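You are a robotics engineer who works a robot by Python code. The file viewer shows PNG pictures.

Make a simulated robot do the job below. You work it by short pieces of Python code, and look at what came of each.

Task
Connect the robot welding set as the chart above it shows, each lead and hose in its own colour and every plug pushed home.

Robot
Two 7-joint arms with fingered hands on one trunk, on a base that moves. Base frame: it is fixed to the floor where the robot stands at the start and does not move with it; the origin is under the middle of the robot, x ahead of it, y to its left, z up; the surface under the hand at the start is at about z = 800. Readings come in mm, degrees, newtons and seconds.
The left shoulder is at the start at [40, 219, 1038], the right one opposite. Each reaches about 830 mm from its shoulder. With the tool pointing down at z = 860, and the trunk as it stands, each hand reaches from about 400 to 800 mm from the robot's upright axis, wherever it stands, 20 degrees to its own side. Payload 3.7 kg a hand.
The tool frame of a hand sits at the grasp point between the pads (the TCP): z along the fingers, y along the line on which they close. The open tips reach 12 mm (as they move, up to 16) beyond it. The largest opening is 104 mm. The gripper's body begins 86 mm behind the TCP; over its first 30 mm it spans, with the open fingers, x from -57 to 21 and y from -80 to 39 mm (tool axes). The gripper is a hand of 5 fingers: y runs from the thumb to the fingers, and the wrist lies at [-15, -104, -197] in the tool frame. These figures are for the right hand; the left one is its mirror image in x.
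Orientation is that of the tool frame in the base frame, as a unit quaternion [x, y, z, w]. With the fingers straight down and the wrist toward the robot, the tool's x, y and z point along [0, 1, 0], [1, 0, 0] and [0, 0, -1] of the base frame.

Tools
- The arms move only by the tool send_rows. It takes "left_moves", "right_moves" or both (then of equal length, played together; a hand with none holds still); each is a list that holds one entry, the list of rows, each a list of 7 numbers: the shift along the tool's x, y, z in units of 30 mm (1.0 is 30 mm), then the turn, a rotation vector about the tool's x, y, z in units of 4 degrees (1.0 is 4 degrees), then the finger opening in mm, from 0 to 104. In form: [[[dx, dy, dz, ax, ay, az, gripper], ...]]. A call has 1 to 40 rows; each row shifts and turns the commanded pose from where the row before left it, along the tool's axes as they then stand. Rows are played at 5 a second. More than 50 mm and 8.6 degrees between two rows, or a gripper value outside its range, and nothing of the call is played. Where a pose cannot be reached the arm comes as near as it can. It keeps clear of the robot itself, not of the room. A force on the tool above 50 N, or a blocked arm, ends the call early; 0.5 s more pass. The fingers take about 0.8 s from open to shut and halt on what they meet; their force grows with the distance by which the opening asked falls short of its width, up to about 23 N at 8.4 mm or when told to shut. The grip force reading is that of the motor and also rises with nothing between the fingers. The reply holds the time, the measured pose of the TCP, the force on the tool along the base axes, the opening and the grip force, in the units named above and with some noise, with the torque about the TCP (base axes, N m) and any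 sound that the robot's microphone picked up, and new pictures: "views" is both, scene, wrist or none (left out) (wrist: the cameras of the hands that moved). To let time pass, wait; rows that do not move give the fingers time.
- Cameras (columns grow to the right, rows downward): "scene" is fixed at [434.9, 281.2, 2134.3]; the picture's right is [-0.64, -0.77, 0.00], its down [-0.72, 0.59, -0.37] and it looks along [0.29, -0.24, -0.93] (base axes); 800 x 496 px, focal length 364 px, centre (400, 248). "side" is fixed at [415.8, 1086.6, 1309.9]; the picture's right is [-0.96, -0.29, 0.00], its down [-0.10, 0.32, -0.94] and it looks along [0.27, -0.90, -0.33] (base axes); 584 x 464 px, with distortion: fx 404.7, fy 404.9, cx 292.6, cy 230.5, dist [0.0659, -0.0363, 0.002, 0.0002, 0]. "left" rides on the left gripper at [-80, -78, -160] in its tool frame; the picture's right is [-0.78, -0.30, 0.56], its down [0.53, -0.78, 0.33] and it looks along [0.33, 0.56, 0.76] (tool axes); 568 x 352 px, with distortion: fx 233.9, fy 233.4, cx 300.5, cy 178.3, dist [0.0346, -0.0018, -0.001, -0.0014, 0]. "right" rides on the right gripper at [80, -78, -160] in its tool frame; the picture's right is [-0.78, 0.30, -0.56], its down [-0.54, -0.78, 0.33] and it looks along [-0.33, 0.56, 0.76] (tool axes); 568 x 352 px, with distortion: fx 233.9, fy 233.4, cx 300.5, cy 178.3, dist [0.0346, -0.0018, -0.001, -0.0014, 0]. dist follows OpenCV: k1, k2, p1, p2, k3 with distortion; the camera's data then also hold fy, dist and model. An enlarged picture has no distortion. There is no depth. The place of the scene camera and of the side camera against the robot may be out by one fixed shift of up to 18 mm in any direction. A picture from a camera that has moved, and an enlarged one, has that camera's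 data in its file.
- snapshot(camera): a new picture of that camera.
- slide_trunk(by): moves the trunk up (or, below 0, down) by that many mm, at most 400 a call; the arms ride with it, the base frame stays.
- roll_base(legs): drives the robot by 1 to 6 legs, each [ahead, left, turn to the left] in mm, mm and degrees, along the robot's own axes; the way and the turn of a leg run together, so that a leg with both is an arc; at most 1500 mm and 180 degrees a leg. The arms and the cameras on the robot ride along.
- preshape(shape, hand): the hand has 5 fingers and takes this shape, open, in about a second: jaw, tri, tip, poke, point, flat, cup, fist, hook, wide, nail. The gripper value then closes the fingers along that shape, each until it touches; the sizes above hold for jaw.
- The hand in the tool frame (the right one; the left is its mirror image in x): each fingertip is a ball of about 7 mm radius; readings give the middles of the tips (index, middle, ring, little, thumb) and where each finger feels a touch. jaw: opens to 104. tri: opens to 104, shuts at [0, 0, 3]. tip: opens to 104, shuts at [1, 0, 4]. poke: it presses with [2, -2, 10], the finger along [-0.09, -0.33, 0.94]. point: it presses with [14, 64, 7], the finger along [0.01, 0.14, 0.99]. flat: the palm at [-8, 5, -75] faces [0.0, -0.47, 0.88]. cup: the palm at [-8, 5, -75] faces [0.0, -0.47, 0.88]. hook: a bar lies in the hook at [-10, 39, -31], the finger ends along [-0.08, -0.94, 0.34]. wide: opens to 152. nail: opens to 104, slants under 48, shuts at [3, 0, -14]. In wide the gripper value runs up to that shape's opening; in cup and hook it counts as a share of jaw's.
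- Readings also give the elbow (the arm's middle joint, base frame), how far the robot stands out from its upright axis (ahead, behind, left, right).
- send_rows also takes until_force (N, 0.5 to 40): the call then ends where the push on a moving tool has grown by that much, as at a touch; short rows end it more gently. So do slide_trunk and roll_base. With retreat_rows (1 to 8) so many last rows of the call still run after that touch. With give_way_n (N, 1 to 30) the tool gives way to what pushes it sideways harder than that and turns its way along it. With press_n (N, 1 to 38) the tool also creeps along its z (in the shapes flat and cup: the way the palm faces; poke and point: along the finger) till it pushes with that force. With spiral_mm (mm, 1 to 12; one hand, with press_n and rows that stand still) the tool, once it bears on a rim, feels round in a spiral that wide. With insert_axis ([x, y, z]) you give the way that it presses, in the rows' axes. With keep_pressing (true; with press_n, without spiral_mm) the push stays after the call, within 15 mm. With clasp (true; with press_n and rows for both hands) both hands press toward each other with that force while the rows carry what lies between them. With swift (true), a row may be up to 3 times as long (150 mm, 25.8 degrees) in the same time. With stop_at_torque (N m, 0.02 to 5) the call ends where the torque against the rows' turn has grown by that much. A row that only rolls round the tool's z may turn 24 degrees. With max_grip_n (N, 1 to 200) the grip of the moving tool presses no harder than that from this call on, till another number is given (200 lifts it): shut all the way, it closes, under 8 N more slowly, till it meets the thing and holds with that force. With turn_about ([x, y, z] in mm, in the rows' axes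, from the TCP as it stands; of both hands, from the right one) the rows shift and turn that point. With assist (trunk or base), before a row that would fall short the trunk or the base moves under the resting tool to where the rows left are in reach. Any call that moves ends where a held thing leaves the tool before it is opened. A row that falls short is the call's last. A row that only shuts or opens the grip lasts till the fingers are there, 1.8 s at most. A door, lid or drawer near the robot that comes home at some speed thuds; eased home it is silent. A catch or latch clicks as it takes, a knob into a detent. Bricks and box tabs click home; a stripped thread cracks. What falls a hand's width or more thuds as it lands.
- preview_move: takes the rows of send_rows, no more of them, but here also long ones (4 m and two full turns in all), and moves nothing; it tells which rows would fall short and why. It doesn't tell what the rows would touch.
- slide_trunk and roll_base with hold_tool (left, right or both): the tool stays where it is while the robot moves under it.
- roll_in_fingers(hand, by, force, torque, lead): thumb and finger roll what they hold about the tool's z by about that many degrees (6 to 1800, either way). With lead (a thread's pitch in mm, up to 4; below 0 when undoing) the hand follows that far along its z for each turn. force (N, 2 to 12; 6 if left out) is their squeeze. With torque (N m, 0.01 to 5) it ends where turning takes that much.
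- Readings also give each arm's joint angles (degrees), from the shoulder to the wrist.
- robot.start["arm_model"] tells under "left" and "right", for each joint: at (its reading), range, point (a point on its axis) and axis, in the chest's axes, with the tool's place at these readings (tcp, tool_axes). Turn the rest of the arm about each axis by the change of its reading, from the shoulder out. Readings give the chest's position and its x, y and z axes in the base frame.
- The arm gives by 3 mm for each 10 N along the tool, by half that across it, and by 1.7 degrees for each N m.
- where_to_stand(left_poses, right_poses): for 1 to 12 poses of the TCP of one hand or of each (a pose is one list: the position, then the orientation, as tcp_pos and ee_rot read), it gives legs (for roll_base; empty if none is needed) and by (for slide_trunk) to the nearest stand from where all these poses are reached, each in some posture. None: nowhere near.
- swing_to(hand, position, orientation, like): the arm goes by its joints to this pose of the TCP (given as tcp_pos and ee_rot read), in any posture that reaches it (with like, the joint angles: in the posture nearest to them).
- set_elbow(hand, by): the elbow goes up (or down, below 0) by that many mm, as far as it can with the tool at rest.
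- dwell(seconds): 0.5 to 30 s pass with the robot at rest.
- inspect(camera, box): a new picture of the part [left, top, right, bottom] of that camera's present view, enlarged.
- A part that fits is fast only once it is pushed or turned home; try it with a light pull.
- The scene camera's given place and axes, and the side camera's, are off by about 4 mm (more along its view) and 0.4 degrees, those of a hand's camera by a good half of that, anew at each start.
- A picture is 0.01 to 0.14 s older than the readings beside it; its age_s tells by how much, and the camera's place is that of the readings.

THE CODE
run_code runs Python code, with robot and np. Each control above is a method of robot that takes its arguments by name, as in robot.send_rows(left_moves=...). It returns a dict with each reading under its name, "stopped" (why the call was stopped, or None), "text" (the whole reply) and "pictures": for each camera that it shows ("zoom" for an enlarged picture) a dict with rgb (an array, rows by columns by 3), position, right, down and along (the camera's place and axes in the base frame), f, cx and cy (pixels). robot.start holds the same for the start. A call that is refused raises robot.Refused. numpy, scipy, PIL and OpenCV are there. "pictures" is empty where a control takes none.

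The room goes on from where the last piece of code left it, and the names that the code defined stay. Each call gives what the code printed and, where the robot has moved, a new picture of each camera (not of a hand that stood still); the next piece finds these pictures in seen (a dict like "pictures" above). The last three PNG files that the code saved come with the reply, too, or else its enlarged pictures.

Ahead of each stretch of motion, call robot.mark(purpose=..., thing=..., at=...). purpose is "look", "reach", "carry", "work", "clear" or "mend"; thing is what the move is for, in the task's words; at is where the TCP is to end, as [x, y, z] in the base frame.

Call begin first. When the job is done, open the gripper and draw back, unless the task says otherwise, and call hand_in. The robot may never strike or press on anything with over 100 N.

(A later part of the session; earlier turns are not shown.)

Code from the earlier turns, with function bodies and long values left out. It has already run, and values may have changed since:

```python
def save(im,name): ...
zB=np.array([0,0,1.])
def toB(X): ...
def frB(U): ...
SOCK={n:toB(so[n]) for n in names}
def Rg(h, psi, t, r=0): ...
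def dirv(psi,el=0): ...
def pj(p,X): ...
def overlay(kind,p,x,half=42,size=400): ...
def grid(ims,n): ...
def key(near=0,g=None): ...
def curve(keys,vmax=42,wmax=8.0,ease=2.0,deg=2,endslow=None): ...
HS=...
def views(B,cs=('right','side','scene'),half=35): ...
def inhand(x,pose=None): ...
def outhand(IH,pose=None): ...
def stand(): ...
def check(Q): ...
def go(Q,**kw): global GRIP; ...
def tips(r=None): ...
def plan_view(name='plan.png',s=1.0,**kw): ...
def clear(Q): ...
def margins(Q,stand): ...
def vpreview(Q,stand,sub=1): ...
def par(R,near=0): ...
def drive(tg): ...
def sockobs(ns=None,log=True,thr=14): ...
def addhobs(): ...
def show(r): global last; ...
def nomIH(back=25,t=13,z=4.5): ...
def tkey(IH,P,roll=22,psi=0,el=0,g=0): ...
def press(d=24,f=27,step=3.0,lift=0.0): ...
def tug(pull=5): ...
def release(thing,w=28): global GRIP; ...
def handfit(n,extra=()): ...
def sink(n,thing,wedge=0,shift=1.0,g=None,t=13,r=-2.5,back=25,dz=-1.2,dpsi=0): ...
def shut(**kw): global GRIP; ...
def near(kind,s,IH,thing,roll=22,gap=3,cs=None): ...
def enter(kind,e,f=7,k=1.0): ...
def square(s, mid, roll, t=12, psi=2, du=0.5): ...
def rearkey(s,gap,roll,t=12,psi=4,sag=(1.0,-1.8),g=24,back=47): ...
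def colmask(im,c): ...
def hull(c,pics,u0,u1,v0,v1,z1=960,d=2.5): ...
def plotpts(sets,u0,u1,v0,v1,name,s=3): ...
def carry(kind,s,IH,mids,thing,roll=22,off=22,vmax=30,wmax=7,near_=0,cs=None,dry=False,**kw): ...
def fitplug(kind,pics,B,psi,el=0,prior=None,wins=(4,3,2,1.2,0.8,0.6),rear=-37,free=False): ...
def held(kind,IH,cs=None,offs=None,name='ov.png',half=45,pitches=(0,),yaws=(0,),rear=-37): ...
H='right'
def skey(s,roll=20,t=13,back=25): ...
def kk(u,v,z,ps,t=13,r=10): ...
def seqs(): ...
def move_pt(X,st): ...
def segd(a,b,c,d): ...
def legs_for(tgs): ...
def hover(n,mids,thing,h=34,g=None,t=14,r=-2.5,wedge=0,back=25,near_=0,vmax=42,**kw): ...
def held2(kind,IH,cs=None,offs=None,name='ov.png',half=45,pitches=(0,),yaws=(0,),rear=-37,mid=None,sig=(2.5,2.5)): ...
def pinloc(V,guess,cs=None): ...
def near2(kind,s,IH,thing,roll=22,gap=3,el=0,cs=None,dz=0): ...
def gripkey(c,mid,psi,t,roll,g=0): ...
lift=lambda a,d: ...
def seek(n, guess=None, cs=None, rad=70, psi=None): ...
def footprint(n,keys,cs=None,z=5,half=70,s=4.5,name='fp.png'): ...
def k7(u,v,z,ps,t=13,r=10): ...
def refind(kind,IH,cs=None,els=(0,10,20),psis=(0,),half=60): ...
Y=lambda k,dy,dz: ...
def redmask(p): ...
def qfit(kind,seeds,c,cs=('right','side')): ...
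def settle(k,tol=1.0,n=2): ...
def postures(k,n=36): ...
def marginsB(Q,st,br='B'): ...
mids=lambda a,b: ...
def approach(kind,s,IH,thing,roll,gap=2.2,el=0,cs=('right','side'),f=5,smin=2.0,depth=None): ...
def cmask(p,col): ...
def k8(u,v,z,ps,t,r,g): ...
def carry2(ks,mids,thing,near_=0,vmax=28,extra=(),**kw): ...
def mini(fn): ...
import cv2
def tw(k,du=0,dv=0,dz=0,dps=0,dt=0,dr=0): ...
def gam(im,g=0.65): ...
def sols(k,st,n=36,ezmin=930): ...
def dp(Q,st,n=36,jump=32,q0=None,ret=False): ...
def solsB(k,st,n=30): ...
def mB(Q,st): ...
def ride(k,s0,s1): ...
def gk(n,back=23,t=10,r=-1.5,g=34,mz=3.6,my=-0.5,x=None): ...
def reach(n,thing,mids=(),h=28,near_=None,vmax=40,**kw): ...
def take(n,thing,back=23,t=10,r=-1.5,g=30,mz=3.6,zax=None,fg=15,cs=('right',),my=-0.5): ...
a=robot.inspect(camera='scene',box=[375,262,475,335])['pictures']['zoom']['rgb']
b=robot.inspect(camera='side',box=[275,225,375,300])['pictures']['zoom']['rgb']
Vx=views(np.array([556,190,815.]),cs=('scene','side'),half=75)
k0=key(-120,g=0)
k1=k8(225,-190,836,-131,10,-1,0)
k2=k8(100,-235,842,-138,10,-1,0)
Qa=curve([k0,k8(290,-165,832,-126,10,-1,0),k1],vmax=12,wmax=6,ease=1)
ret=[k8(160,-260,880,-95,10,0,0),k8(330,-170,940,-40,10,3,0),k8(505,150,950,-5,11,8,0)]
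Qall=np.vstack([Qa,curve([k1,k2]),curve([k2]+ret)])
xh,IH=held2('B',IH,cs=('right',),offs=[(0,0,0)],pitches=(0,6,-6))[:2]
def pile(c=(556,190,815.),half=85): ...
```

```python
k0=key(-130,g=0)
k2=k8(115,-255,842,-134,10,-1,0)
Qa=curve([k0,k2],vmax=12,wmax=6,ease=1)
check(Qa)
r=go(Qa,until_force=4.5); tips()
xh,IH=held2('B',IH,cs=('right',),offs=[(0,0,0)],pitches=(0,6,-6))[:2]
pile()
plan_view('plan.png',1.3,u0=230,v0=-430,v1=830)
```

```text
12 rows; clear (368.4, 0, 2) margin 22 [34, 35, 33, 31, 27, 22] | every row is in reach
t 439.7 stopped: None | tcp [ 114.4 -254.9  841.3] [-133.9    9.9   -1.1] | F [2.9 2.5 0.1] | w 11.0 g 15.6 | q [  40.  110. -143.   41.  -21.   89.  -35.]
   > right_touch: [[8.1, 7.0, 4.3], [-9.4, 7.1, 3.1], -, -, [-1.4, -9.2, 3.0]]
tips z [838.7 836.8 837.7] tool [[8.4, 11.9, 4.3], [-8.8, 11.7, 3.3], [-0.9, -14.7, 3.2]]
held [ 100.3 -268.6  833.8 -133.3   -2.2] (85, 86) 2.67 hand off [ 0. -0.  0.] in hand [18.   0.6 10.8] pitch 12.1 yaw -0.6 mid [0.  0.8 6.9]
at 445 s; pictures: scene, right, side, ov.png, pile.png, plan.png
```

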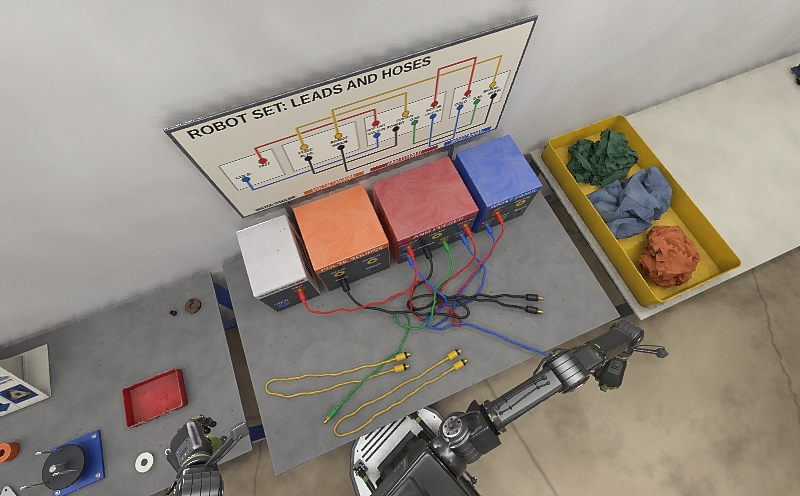

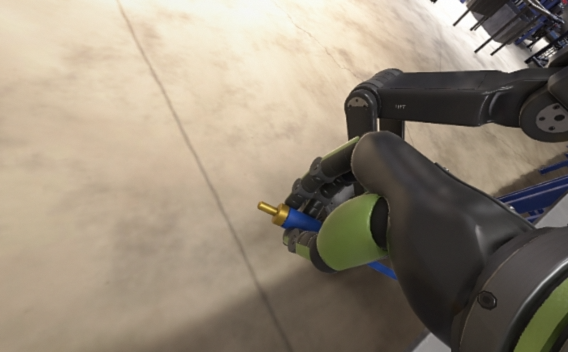

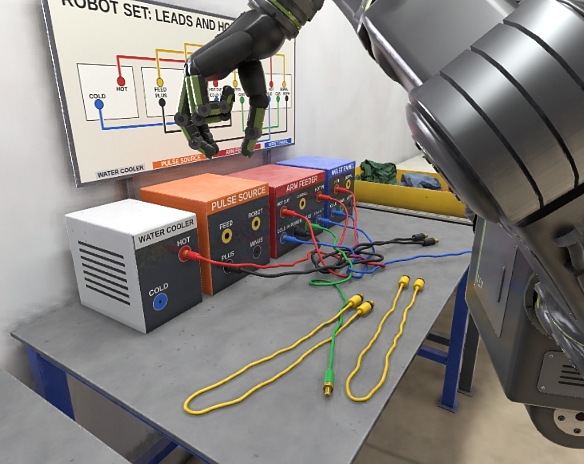

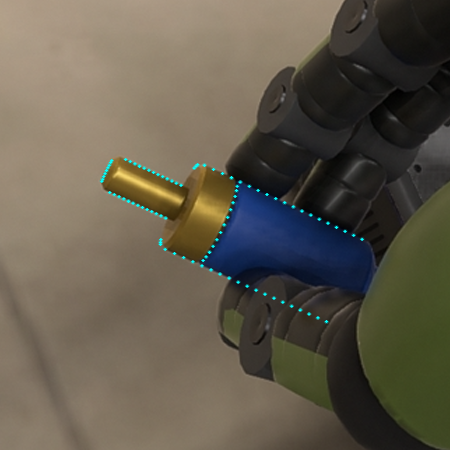

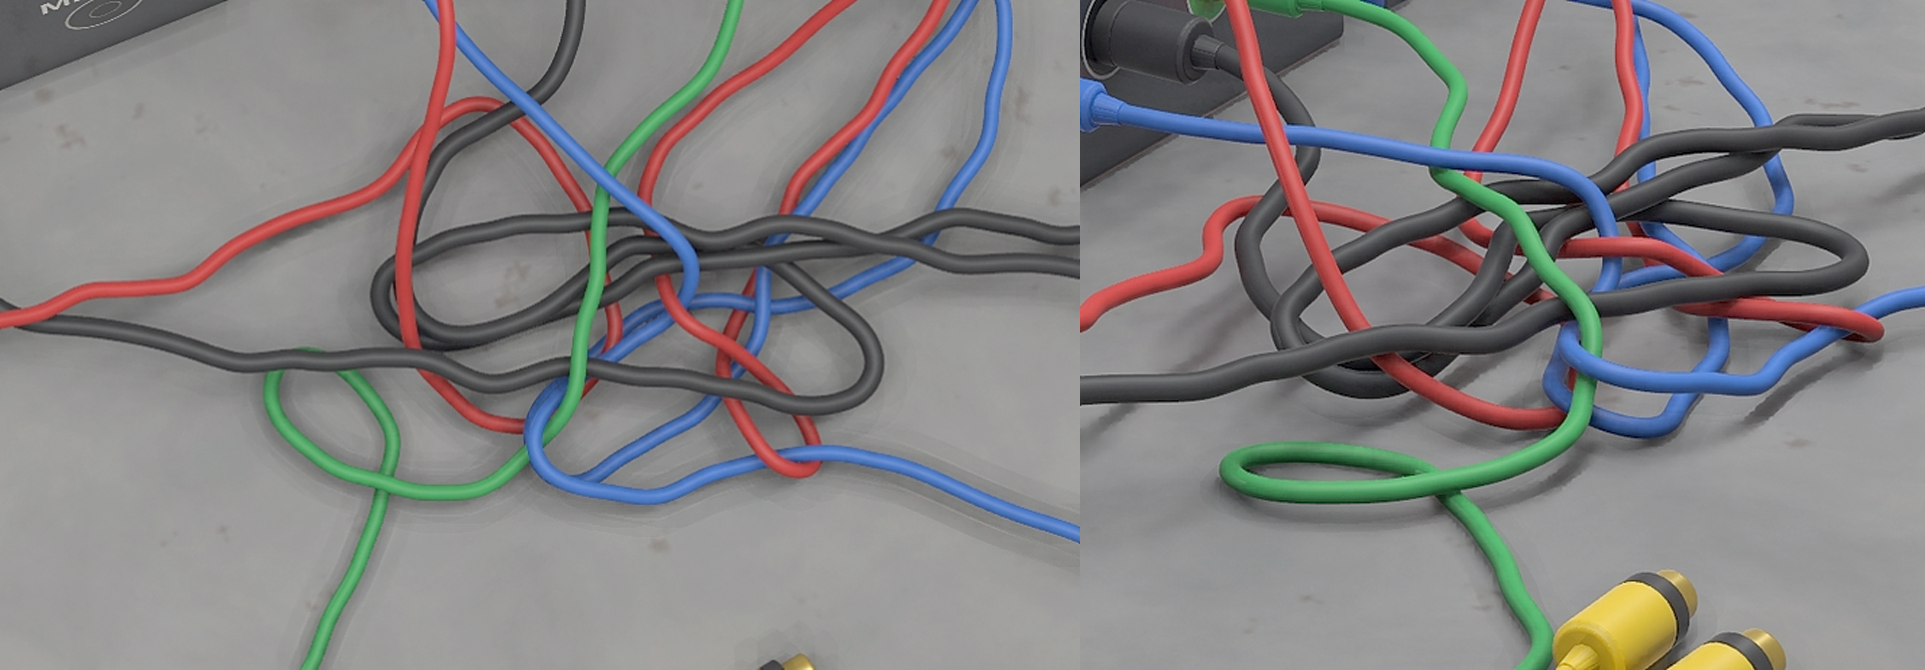

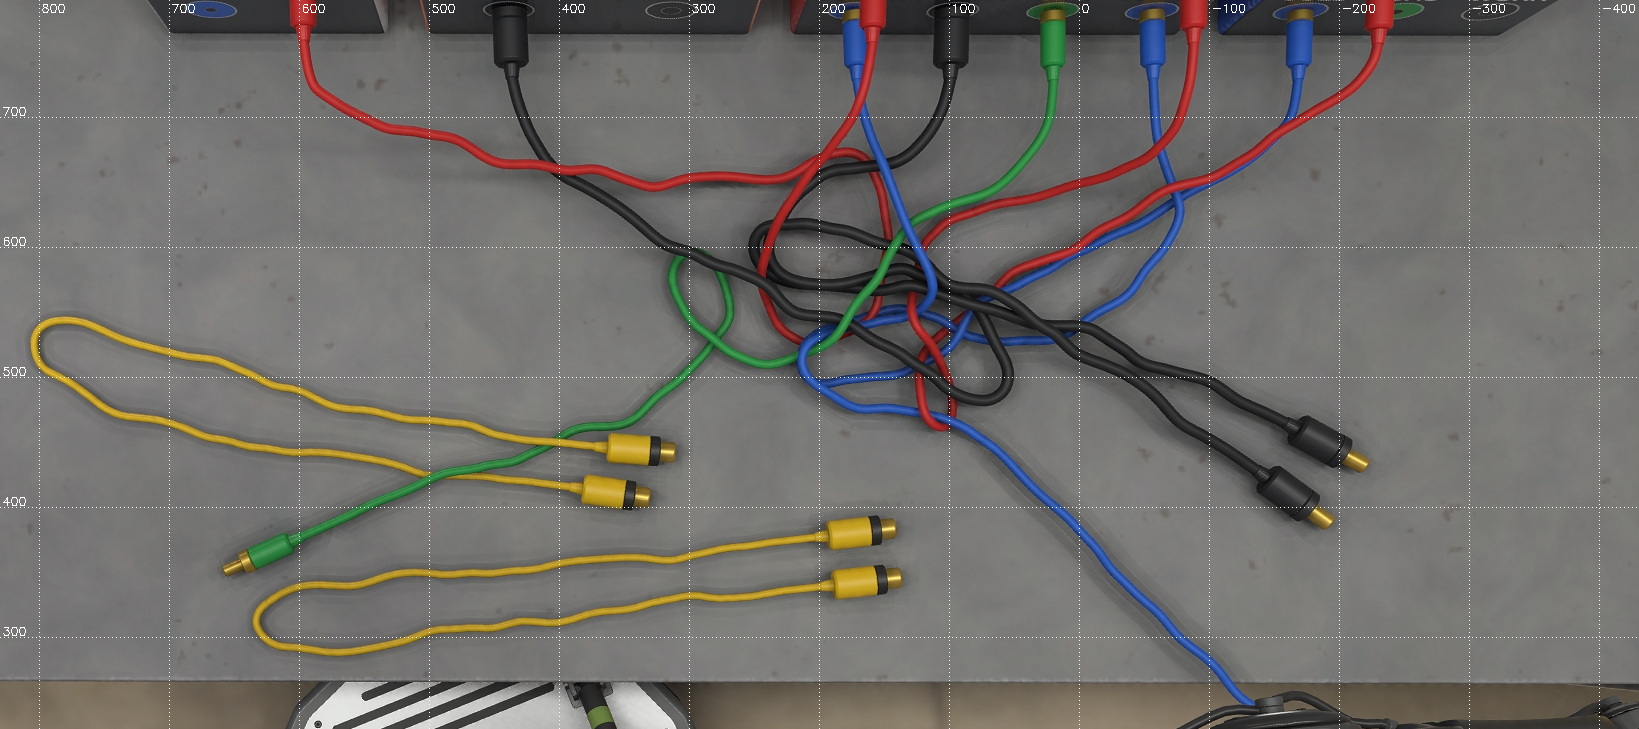

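```python
k0=key(-134,g=0)
mids_=[k8(190,-255,870,-108,10,0,0),k8(350,-190,925,-62,10,2,0),k8(465,-30,945,-25,10,5,0)]; ke=k8(510,150,945,-8,10,8,0)
Q=curve([k0]+mids_+[ke],vmax=30,wmax=7); print(mB(Q[::3],stand())); S2=(60,555,60); print(ride(ke,stand(),S2))
r=carry2(ke,mids_,'blue hose plug to COLD',near_=-134,vmax=30)
xh,IH=held2('B',IH,cs=('right','side'),offs=[(0,0,0)],pitches=(0,8,-8),yaws=(0,-8))[:2]
plan_view('plan.png',1.3,u0=230,v0=-430,v1=830)
```

```text
[23, 35, 23, 16, 14, 14, 18, 21, 17]
[616.3 575.1 945.   29.9  10.    8.    0. ]
27 rows; clear (198.3, 26, 0) margin 17 [23, 34, 43, 50, 56, 55, 48, 41, 35, 29, 23, 20, 17, 17] | every row is in reach
path clearance (198.3, 26, 0) aim [510. 150. 945.  -8.  10.   8.   0.]
t 450.6 stopped: None | tcp [513.5 148.5 940.9] [-8.5  9.9  7.5] | F [ 0.5  0.3 -0.7] | w 12.0 g 9.8 | q [  4. 130. -13. 126. -84.  83. -26.]
   > right_touch: [[7.4, 6.4, 4.3], [-8.8, 6.7, 3.4], -, -, [-0.7, -10.1, 2.7]]
tips z [936.4 934.7 939.5] tool [[8.8, 11.2, 4.6], [-8.8, 11.7, 3.3], [-1.8, -15.1, 3.1]]
held [534.2 148.1 934.8  -3.5  -2.2] (155, 163) 2.72 hand off [-1.  -0.1 -0.6] in hand [19.2 -1.8  9.8] pitch 12.7 yaw -4.6 mid [ 0.  -0.2  5.5]
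at 451 s; pictures: scene, right, side, ov.png, plan.png
```

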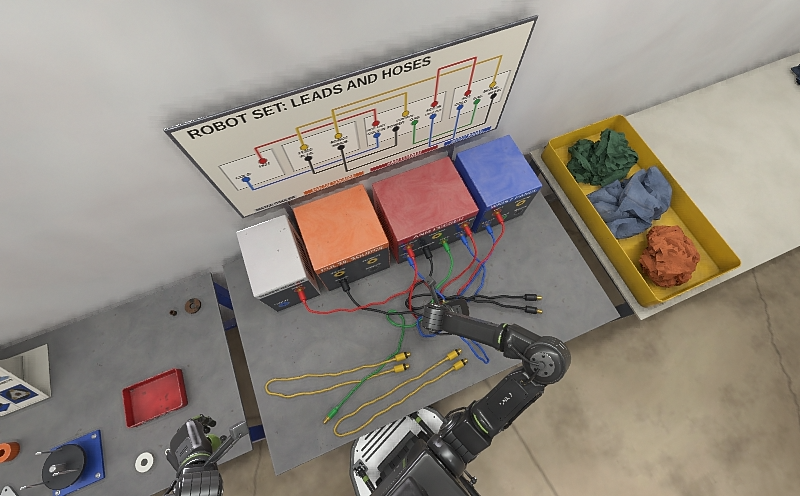

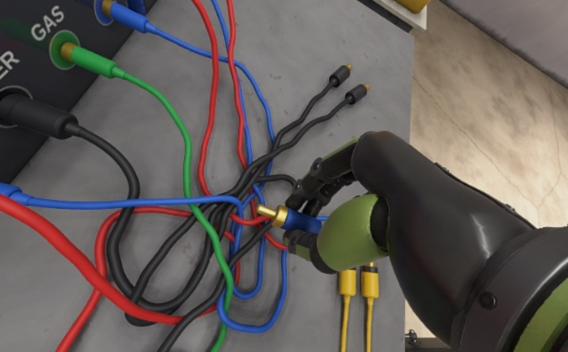

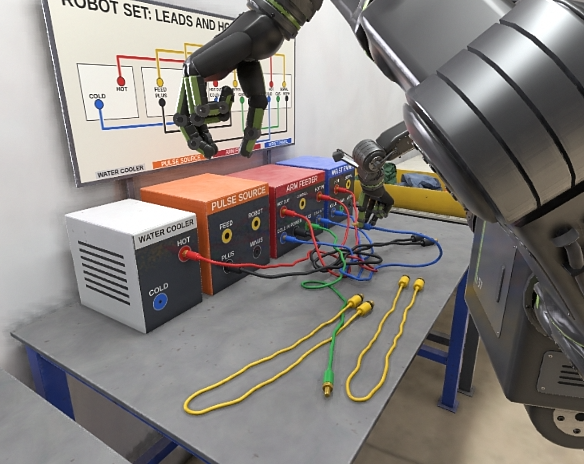

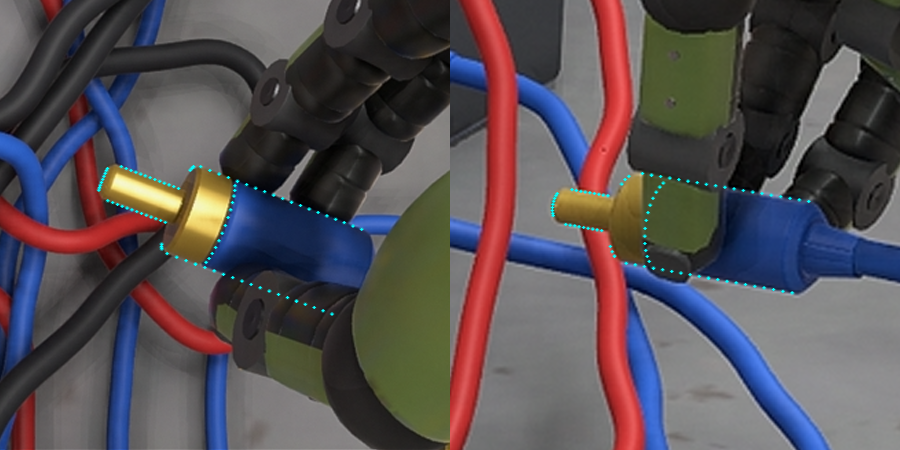

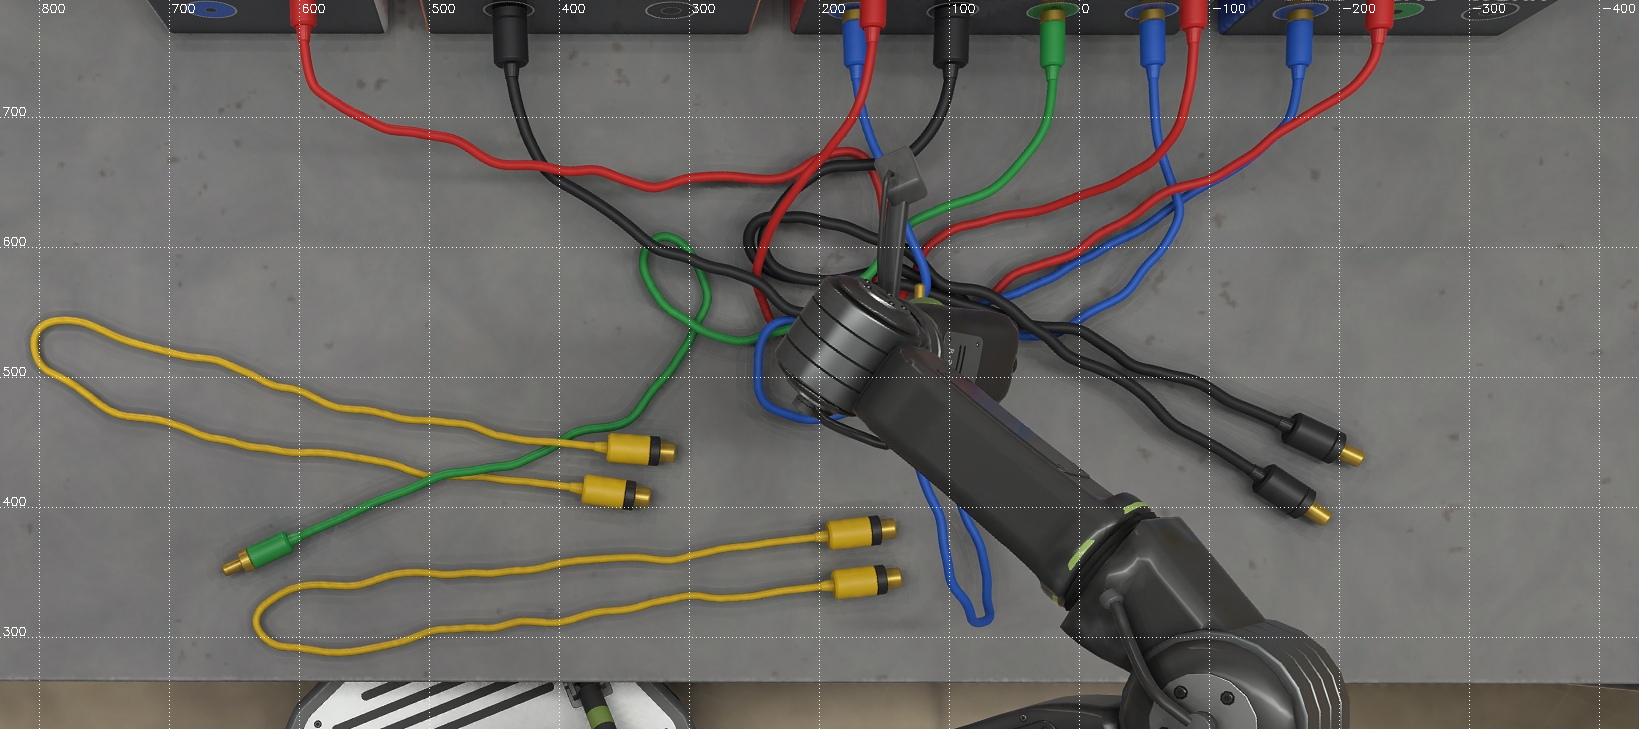

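```python
S2=(58,552,60); kn=ride(key(0),stand(),S2); print(kn)
robot.mark(purpose='carry',thing='blue hose plug to COLD',at=frB(kn[:3]).tolist())
drive(S2); tips()
xh,IH=held2('B',IH,cs=('right','side'),offs=[(0,0,0)],pitches=(0,8,-8),yaws=(0,-8))[:2]
plan_view('plan.png',1.3,u0=230,v0=-430,v1=830)
```

```text
[618.  570.9 940.9  29.4   9.9   7.5   0. ]
t 453.2 stopped: None | tcp [618.6 572.  941.9] [29.9  9.9  7.6] | F [-0.5 -0.2 -0.1] | w 11.3 g 15.2 | q [  5. 130. -14. 126. -84.  83. -26.]
   > right_touch: [[6.5, 5.7, 3.8], [-8.8, 9.4, 3.6], -, -, [-1.2, -9.7, 2.7]]
stand [  57.2  550.9   60.1 1070.6]
tips z [937.6 935.4 940.6] tool [[8.1, 10.0, 4.5], [-8.5, 13.0, 3.4], [-1.8, -15.1, 3.1]]
held [630.7 585.1 934.5  31.7 -19.3] (102, 124) 2.09 hand off [ 0.1  0.6 -0.7] in hand [15.4 -4.4 10.8] pitch 29.3 yaw 0.9 mid [ 0.  -4.6  2.2]
at 456 s; pictures: scene, right, left, side, ov.png, plan.png
```

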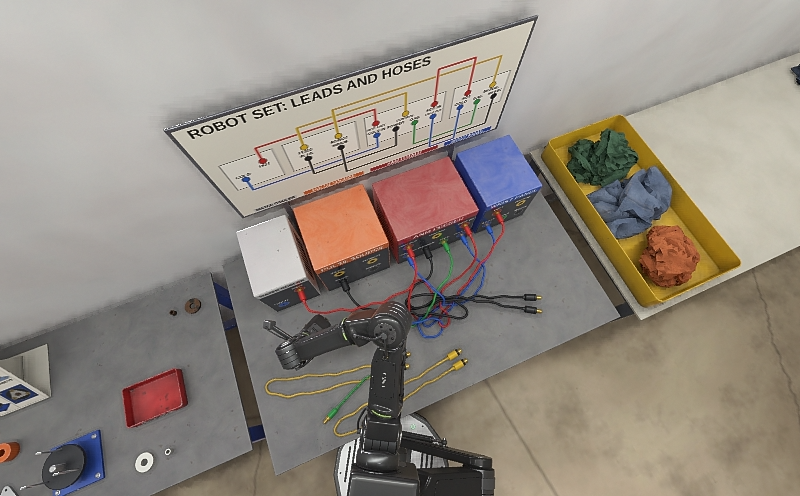

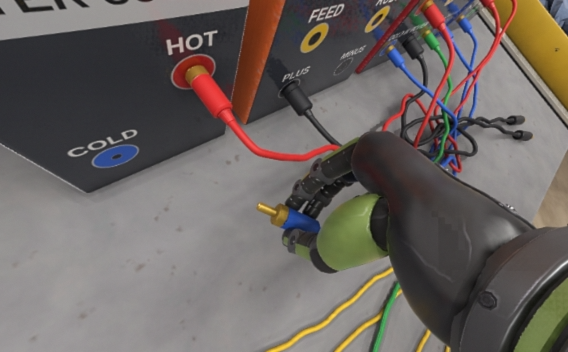

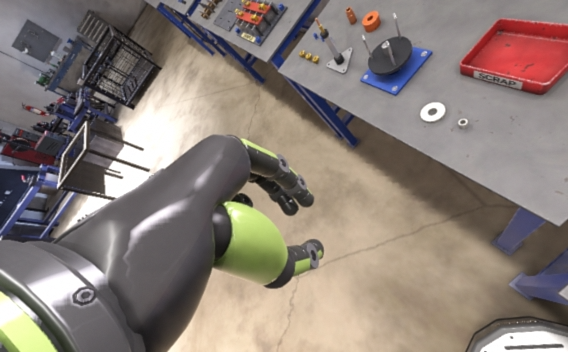

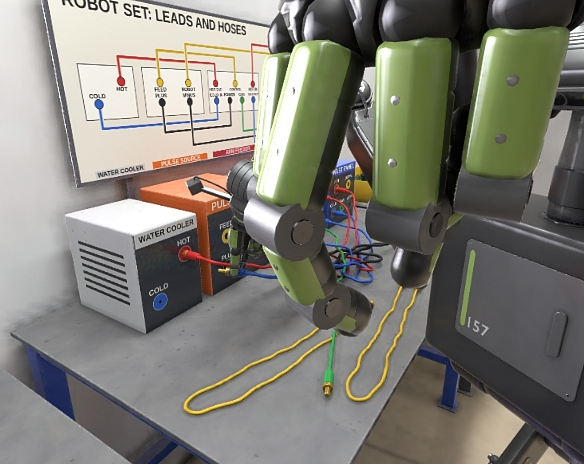

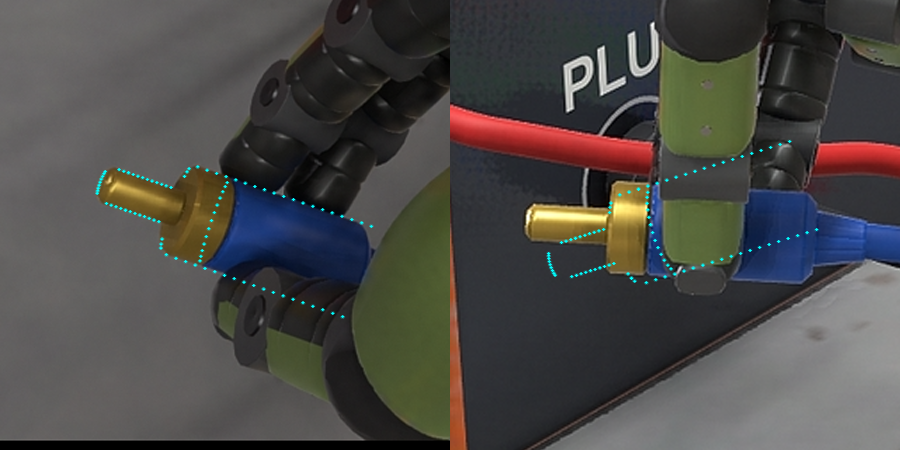

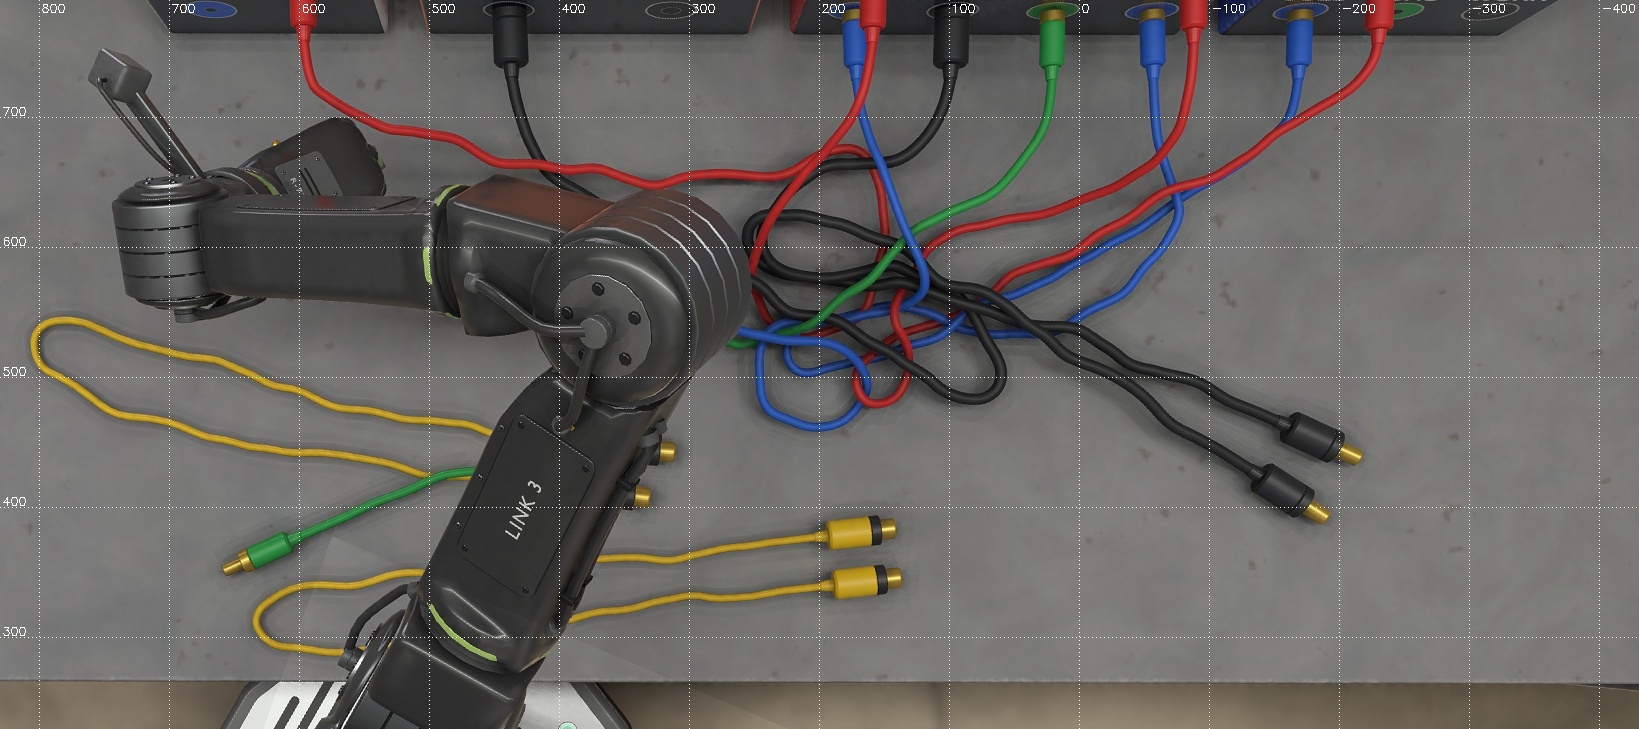

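```python
def refit(kind,IHs,cs=('right','side'),dps=(0,8),dels=(0,8),name='ov.png'):
    seeds=[]
    for IH_ in IHs:
        xp=outhand(IH_); mid=xp[:3]-20*dirv(xp[3],xp[4])
        for a in dps:
            for b in dels: seeds.append((mid+20*dirv(xp[3]+a,xp[4]+b),xp[3]+a,xp[4]+b))
    x,s_,V=qfit(kind,seeds,xp[:3]-4*dirv(xp[3],xp[4]),cs=cs)
    IH_=inhand(x); d=IH_[1]; mid=IH_[0]-d*IH_[0][0]/d[0]
    print('fit',x,s_,'in hand',IH_[0],'pitch %.1f yaw %.1f'%(np.degrees(np.arctan2(d[2],abs(d[0]))),np.degrees(np.arcsin(d[1]))),'mid',mid)
    save(grid([overlay(kind,V[c_],x,half=42,size=450) for c_ in V],len(V)),name)
    return x,IH_
def mkIH(fx,my,mz,pitch,yaw=0):
    d=np.array([np.cos(np.radians(pitch))*np.cos(np.radians(yaw)),np.sin(np.radians(yaw)),np.sin(np.radians(pitch))*np.cos(np.radians(yaw))])
    return (np.array([0,my,mz])+d*fx/d[0],d)
xh,IH=refit('B',[mkIH(19,-0.5,4.5,8,-5)],dps=(0,6),dels=(-4,4))
```

```text
fit [634.2 587.3 938.4  34.    7.3] 2.33 in hand [20.2 -5.   7.8] pitch 3.3 yaw -5.0 mid [ 0.  -3.2  6.6]
at 456 s; pictures: ov.png
```

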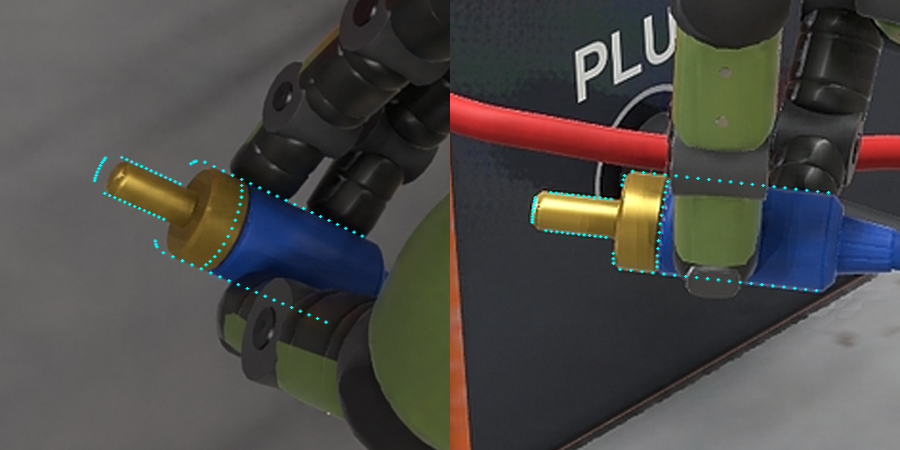

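```python
def clearplug(Q,names):
    out={}
    for n in names:
        A=SOCK[n]; Bp=A-np.array([75,0,0]); m=1e9
        for q in Q:
            R=Rg(H,*q[3:6])
            for c_,r_ in HS:
                X=q[:3]+R@np.array(c_); t=np.clip((A[0]-X[0])/75,0,1); m=min(m,np.linalg.norm(X-(A+(Bp-A)*t))-r_-10)
        out[n]=round(float(m),1)
    return out
IH=mkIH(19,-1.5,5.5,4,-5)
for roll in (8,12,15,20,25):
    kh=tkey(IH,SOCK['C_COLD'],roll=roll); print(roll,kh,clear([kh]),clearplug([kh],['C_HOT']),mB([kh],stand()))
print(SOCK['C_COLD'])
```

```text
8 [746.  655.  864.7  -5.    3.3   8.    0. ] (-2.0, 0, 3) {'C_HOT': 20.9} [12]
12 [746.  654.7 864.6  -5.1   2.9  12.    0. ] (-2.2, 0, 3) {'C_HOT': 17.2} [16]
15 [746.  654.4 864.4  -5.2   2.7  15.    0. ] (-2.2, 0, 3) {'C_HOT': 15.0} [17]
20 [746.  654.  864.2  -5.3   2.2  20.    0. ] (-2.1, 0, 3) {'C_HOT': 12.7} [21]
25 [746.  653.6 863.9  -5.5   1.7  25.    0. ] (-2.1, 0, 3) {'C_HOT': 12.2} [25]
[765.7 657.2 859.5]
at 456 s; pictures: none, as the robot has not moved
```

```python
IHn=mkIH(19,-1.5,5.0,7,-5)
ks=tkey(IHn,SOCK['C_COLD']-np.array([16+13,0,0]),roll=17); print(ks)
mids_=[k8(625,660,885,52,15,8,0),k8(650,745,858,55,16,10,0),k8(690,700,860,20,12,14,0)]
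r=carry2(ks,mids_,'blue hose plug to COLD',near_=30,vmax=24)
xh,IH=refit('B',[IHn],dps=(-3,5),dels=(-6,4))
print(xh[:3]+16*dirv(xh[3],xh[4])-SOCK['C_COLD'])
plan_view('plan.png',1.3,u0=230,v0=-430,v1=830)
```

```text
[716.7 654.4 863.8  -5.2   5.5  17.    0. ]
18 rows; clear (9.5, 17, 0) margin 17 [18, 17, 19, 23, 20, 19, 19, 20, 23] | every row is in reach
path clearance (9.5, 17, 0) aim [716.7 654.4 863.8  -5.2   5.5  17.    0. ]
t 459.4 stopped: None | tcp [716.9 655.6 864.2] [-5.   5.7 17.1] | F [-0.  -0.3 -0.3] | w 11.9 g 14.9 | q [-40. 126.  13.  86. -68.  80. -14.]
   > right_touch: [[8.0, 5.2, 4.3], [-9.4, 9.2, 3.1], -, -, [-0.4, -10.2, 3.7]]
tips z [858.6 856.9 865.5] tool [[9.5, 9.5, 3.9], [-9.3, 12.9, 2.7], [-1.8, -15.1, 3.1]]
fit [738.4 659.6 857.9  11.9   8. ] 1.55 in hand [20.2 -3.8  9.8] pitch 2.8 yaw -18.5 mid [0.  3.  8.8]
[-11.8   5.6   0.6]
at 460 s; pictures: scene, right, side, ov.png, plan.png
```

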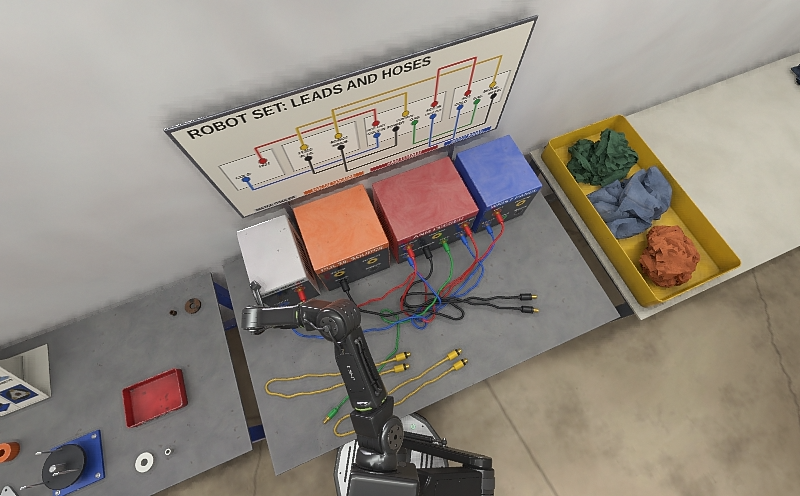

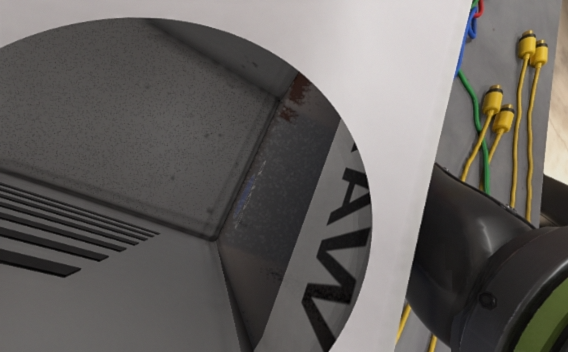

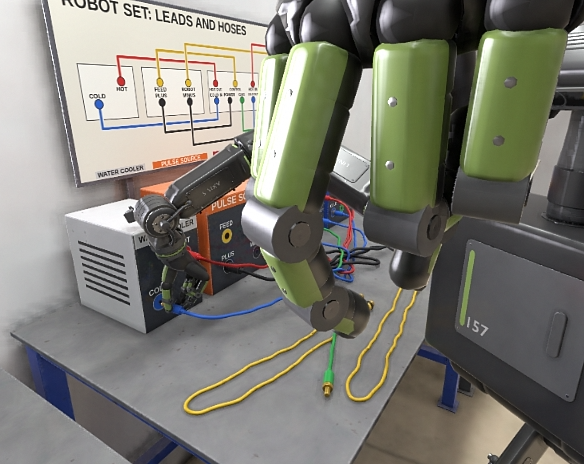

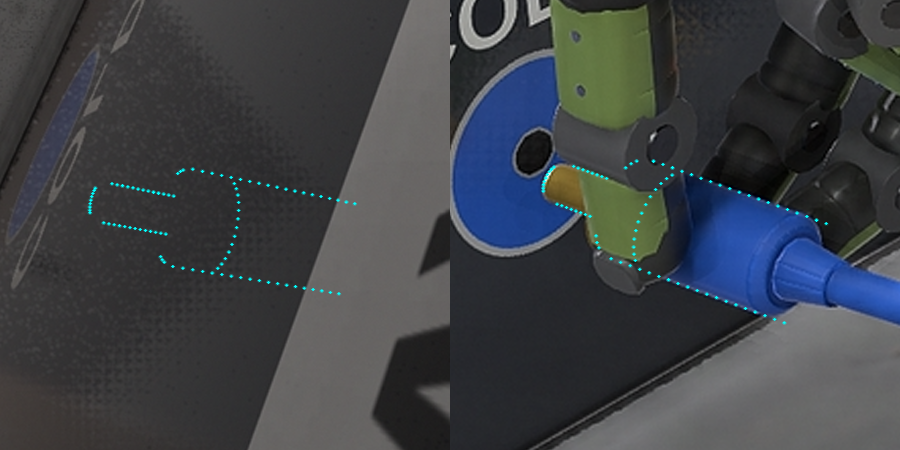

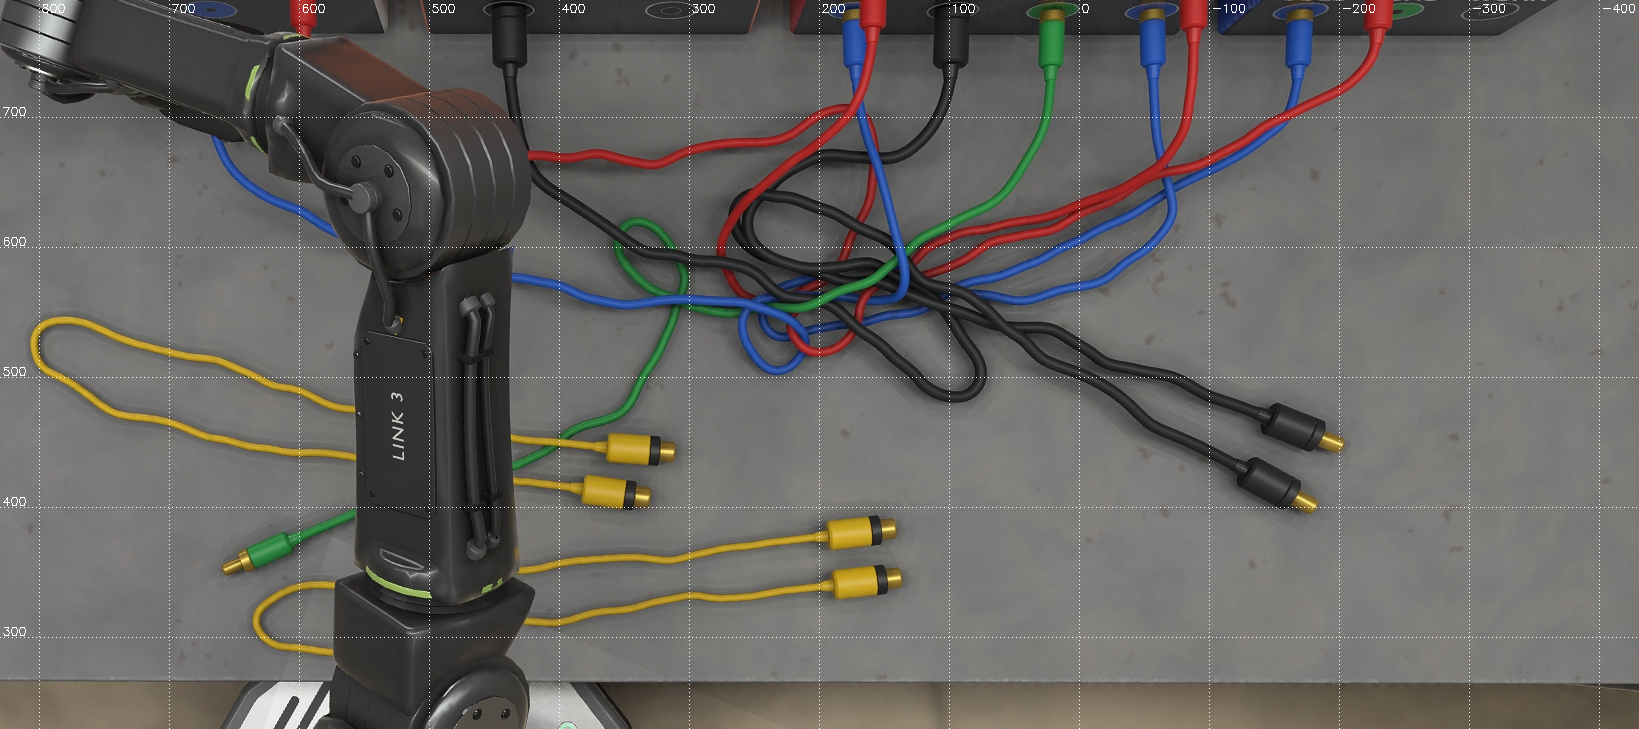

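```python
mini(held2); mini(fitplug)
for IH0 in (mkIH(19,-1.9,5.2,4,-9),mkIH(19,-1.9,5.2,8,-9)):
    o=held2('B',IH0,cs=('side',),offs=[(0,0,0)],pitches=(0,-4,4),yaws=(0,),sig=(0.7,1.5))
xh,IH=o[:2]; print(xh[:3]+16*dirv(xh[3],xh[4])-SOCK['C_COLD'])
```

```text
## held2 
 cs copy to_bool jif_true pop_top H 'side' 'scene' btuple3 ->cs outhand IH call1 ->xp views xp None 3 binary_sli 8 dirv xp 3 [] xp 4 [] call2 * - cs 38 ('cs', 'half') call3 ->V meas call0 ->pose 
 mid jif_not_no IH 0 [] IH 1 [] IH 0 [] 0 [] * IH 1 [] 0 [] / - jump_forwa np .array|self mid call1 ->m0 
 m0 pose sig btuple3 <code object pr at 0x7f4661785 make_funct set_functi ->pr 
 None ->best <code object <lambda> at 0x7f4 make_funct ->sh 
 pitches get_iter for_iter ->dp 
 yaws get_iter for_iter ->dy 
 offs copy to_bool jif_true pop_top blist0 ((0, 0, 0), (3, 0, 0), (-3, 0, list_exten get_iter for_iter ->o 
 xp 4 [] dp + ->el xp 3 [] dy + ->ps xp None 3 binary_sli 25 dirv xp 3 [] xp 4 [] call2 * - 25 o 0 [] + dirv ps el call2 * + o 1 [] dirv ps 90 + call1 * + o 2 [] zB * + ->P 
 fitplug kind list V .values|self call0 call1 P ps el pr, rear len V call1 1 compare_op> ('prior', 'rear', 'free') call8 unpack_seq ->x ->q fitplug .off .copy|self call0 ->o_ 
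 np .mean|self V get_iter c swap blist0 swap get_iter for_iter ->c score kind, V c [] blist1 sh x c o_ call3 rear call4 list_appen jump_backw end_for pop_top swap ->c call1 ->s_ 
 best jif_none s_ best 2 [] compare_opbool(>) jif_true jump_backw x q round float s_ call1 2 call2 o_ btuple4 ->best jump_backw 
 end_for pop_top jump_backw 
 end_for pop_top jump_backw 
 end_for pop_top 
 best unpack_seq ->x ->q ->s_ ->o_ 
 inhand x pose call2 unpack_seq ->P ->d print 'held' x q s_ 'hand off' o_ 'in hand' P 'pitch %.1f yaw %.1f' np .degrees|self np .arctan2|self d 2 [] abs d 0 [] call1 call2 call1 np .degrees|self np .arcsin|self d 1 [] call1 call1 btuple2 % 'mid' P d P 0 [] * d 0 [] / - call11 pop_top 
 save grid V get_iter c swap blist0 swap get_iter for_iter ->c overlay kind, V c [] sh x c o_ call3 half 450 ('half', 'size') call5 list_appen jump_backw end_for pop_top swap ->c len V call1 call2 name call2 pop_top x P d btuple2 V btuple3 return_val 
 swap pop_top 
 swap ->c reraise 
 swap pop_top 
 swap ->c reraise
## fitplug 
 np .array|self blist0 B list_exten psi list_appen el list_appen 0 list_appen 0 list_appen 0 list_appen float call2 ->x, x .copy|self call0 ->xi pics get_iter p swap blist0 swap get_iter for_iter ->p, free copy to_bool jif_false pop_top p .get|self 'cam' call1 ('left', 'right') contains_o list_appen jump_backw end_for pop_top ->ish ->p 
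 <code object <lambda> at 0x7f4 make_funct ->Pof 
 wins get_iter for_iter ->win 
 blist0 ->Ms 
 zip pics, ish call2 get_iter for_iter unpack_seq ->p, h 
 Pof x, h call2 frB dirv x 3 [] x 4 [] call2 call1 ->d, P p 'position' [] ->C edges kind, P d, C rear call5 ->E epts E P, d C call4 unpack_seq ->X ->T 
 pj p X call2 ->uv pj p X T 0.2 * + call2 uv - ->t t np .linalg .norm|self t 1 ('axis',) call2 None None bslice2 None btuple2 [] /= ->t np .stack|self t None None bslice2 1 btuple2 [] unary_nega t None None bslice2 0 btuple2 [] blist2 1 call2 ->nn 
 p 'f' [] np .linalg .norm|self P, C - call1 / ->sc_ np .linspace|self win unary_nega sc_ * win sc_ * 41 call3 ->ks 
 estr p uv None None bslice2 None btuple2 [] ks None None None bslice2 None btuple3 [] nn None None bslice2 None btuple2 [] * + nn call3 ->g g np .exp|self -0.5 ks win sc_ * 1.2 * / 2 ** * call1 * ->gw 
 gw .argmax|self 1 call1 ->j g np .arange|self len j call1 call1 j btuple2 [] ->gm j 0 compare_op> j 40 compare_op< & gm 0.8 compare_op> & ->ok 
 np .sqrt|self np .clip|self gm ok [] 5 / 0 1 call3 call1 np .where|self E ok 0 btuple2 [] 0.5 compare_op> 1.4 1.0 call3 * ->w 
 ok .sum|self call0 2 compare_opbool(>) jif_true jump_backw Ms .append|self p, h E ok [] uv ok [] ks j ok [] None btuple2 [] nn ok [] * + nn ok [] sc_ w btuple7 call1 pop_top jump_backw 
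 end_for pop_top 
 Ms Pof win btuple3 <code object f at 0x55ccceb574 make_funct set_functi ->f 
 f prior xi btuple3 <code object ff at 0x55cccea1a make_funct set_functi ->ff 
 least_squares ff x call2 .x ->x jump_backw 
 end_for pop_top 
 f x call1 ->r x 5 8 binary_sli fitplug ->off x None 5 binary_sli int np .abs|self r call1 1 compare_op< .sum|self call0 call1 len r call1 btuple2 btuple2 return_val 
 swap pop_top 
 swap ->p reraise
held [733.8 663.  860.9  12.6   8.6] (61, 69) 2.37 hand off [ 0.  -0.1  0.2] in hand [15.5 -7.5  7.3] pitch 2.4 yaw -19.2 mid [ 0.  -2.1  6.7]
held [734.4 662.7 860.7  11.3   7.5] (63, 67) 2.37 hand off [ 0.  -0.1  0.2] in hand [16.1 -7.2  7.6] pitch 3.1 yaw -17.7 mid [ 0.  -2.1  6.7]
[-15.7   8.6   3.2]
at 460 s; pictures: ov.png
```

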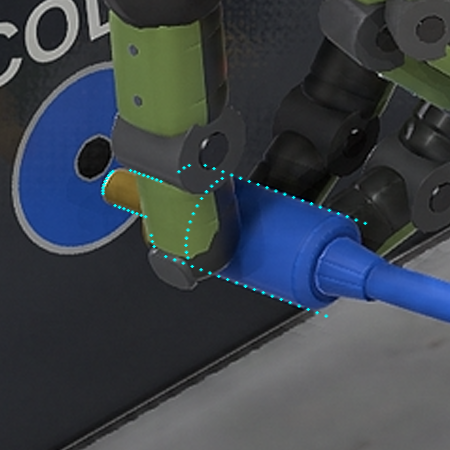

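```python
def rings(p,x,specs,sc=2.0,col=(0,255,255),im=None):
    im=cv2.resize(p['rgb'],None,fx=sc,fy=sc,interpolation=cv2.INTER_CUBIC) if im is None else im
    d=dirv(x[3],x[4]); e1=np.cross(zB,d); e1/=np.linalg.norm(e1); e2=np.cross(d,e1)
    a=np.radians(np.arange(0,360,12))
    for s_,r_ in specs:
        X=np.array([frB(x[:3]+s_*d+r_*(np.cos(t)*e1+np.sin(t)*e2)) for t in a]); uv=pj(p,X)
        for u_,v_ in uv: cv2.circle(im,(int(round((u_+.5)*sc-.5)),int(round((v_+.5)*sc-.5))),1,col,-1)
    return im
def crop(im,p,X,sc,h):
    u_,v_=pj(p,np.array([frB(X)]))[0]*sc; u_,v_=int(u_),int(v_); pad=cv2.copyMakeBorder(im,h,h,h,h,cv2.BORDER_CONSTANT)
    return pad[v_:v_+2*h,u_:u_+2*h]
xs=np.r_[SOCK['C_HOT']-np.array([0.5,0,0]),0,0]
p1=views(xs[:3]-np.array([22,0,0]),cs=('side',),half=20)['side']; p2=views(xh[:3]-np.array([20,0,0]),cs=('side',),half=20)['side']
sp=[(0,9),(-7,9),(-38,9),(-40,7.5),(-52,4.8)]
i1=crop(rings(p1,xs,sp,4),p1,xs[:3]-np.array([22,0,0]),4,430)
i2=crop(rings(p2,xh,sp+[(16,3.5)],4),p2,xh[:3]-np.array([20,0,0]),4,430)
save(np.hstack([i1,i2]),'ov.png')
```

```text
at 460 s; pictures: ov.png
```

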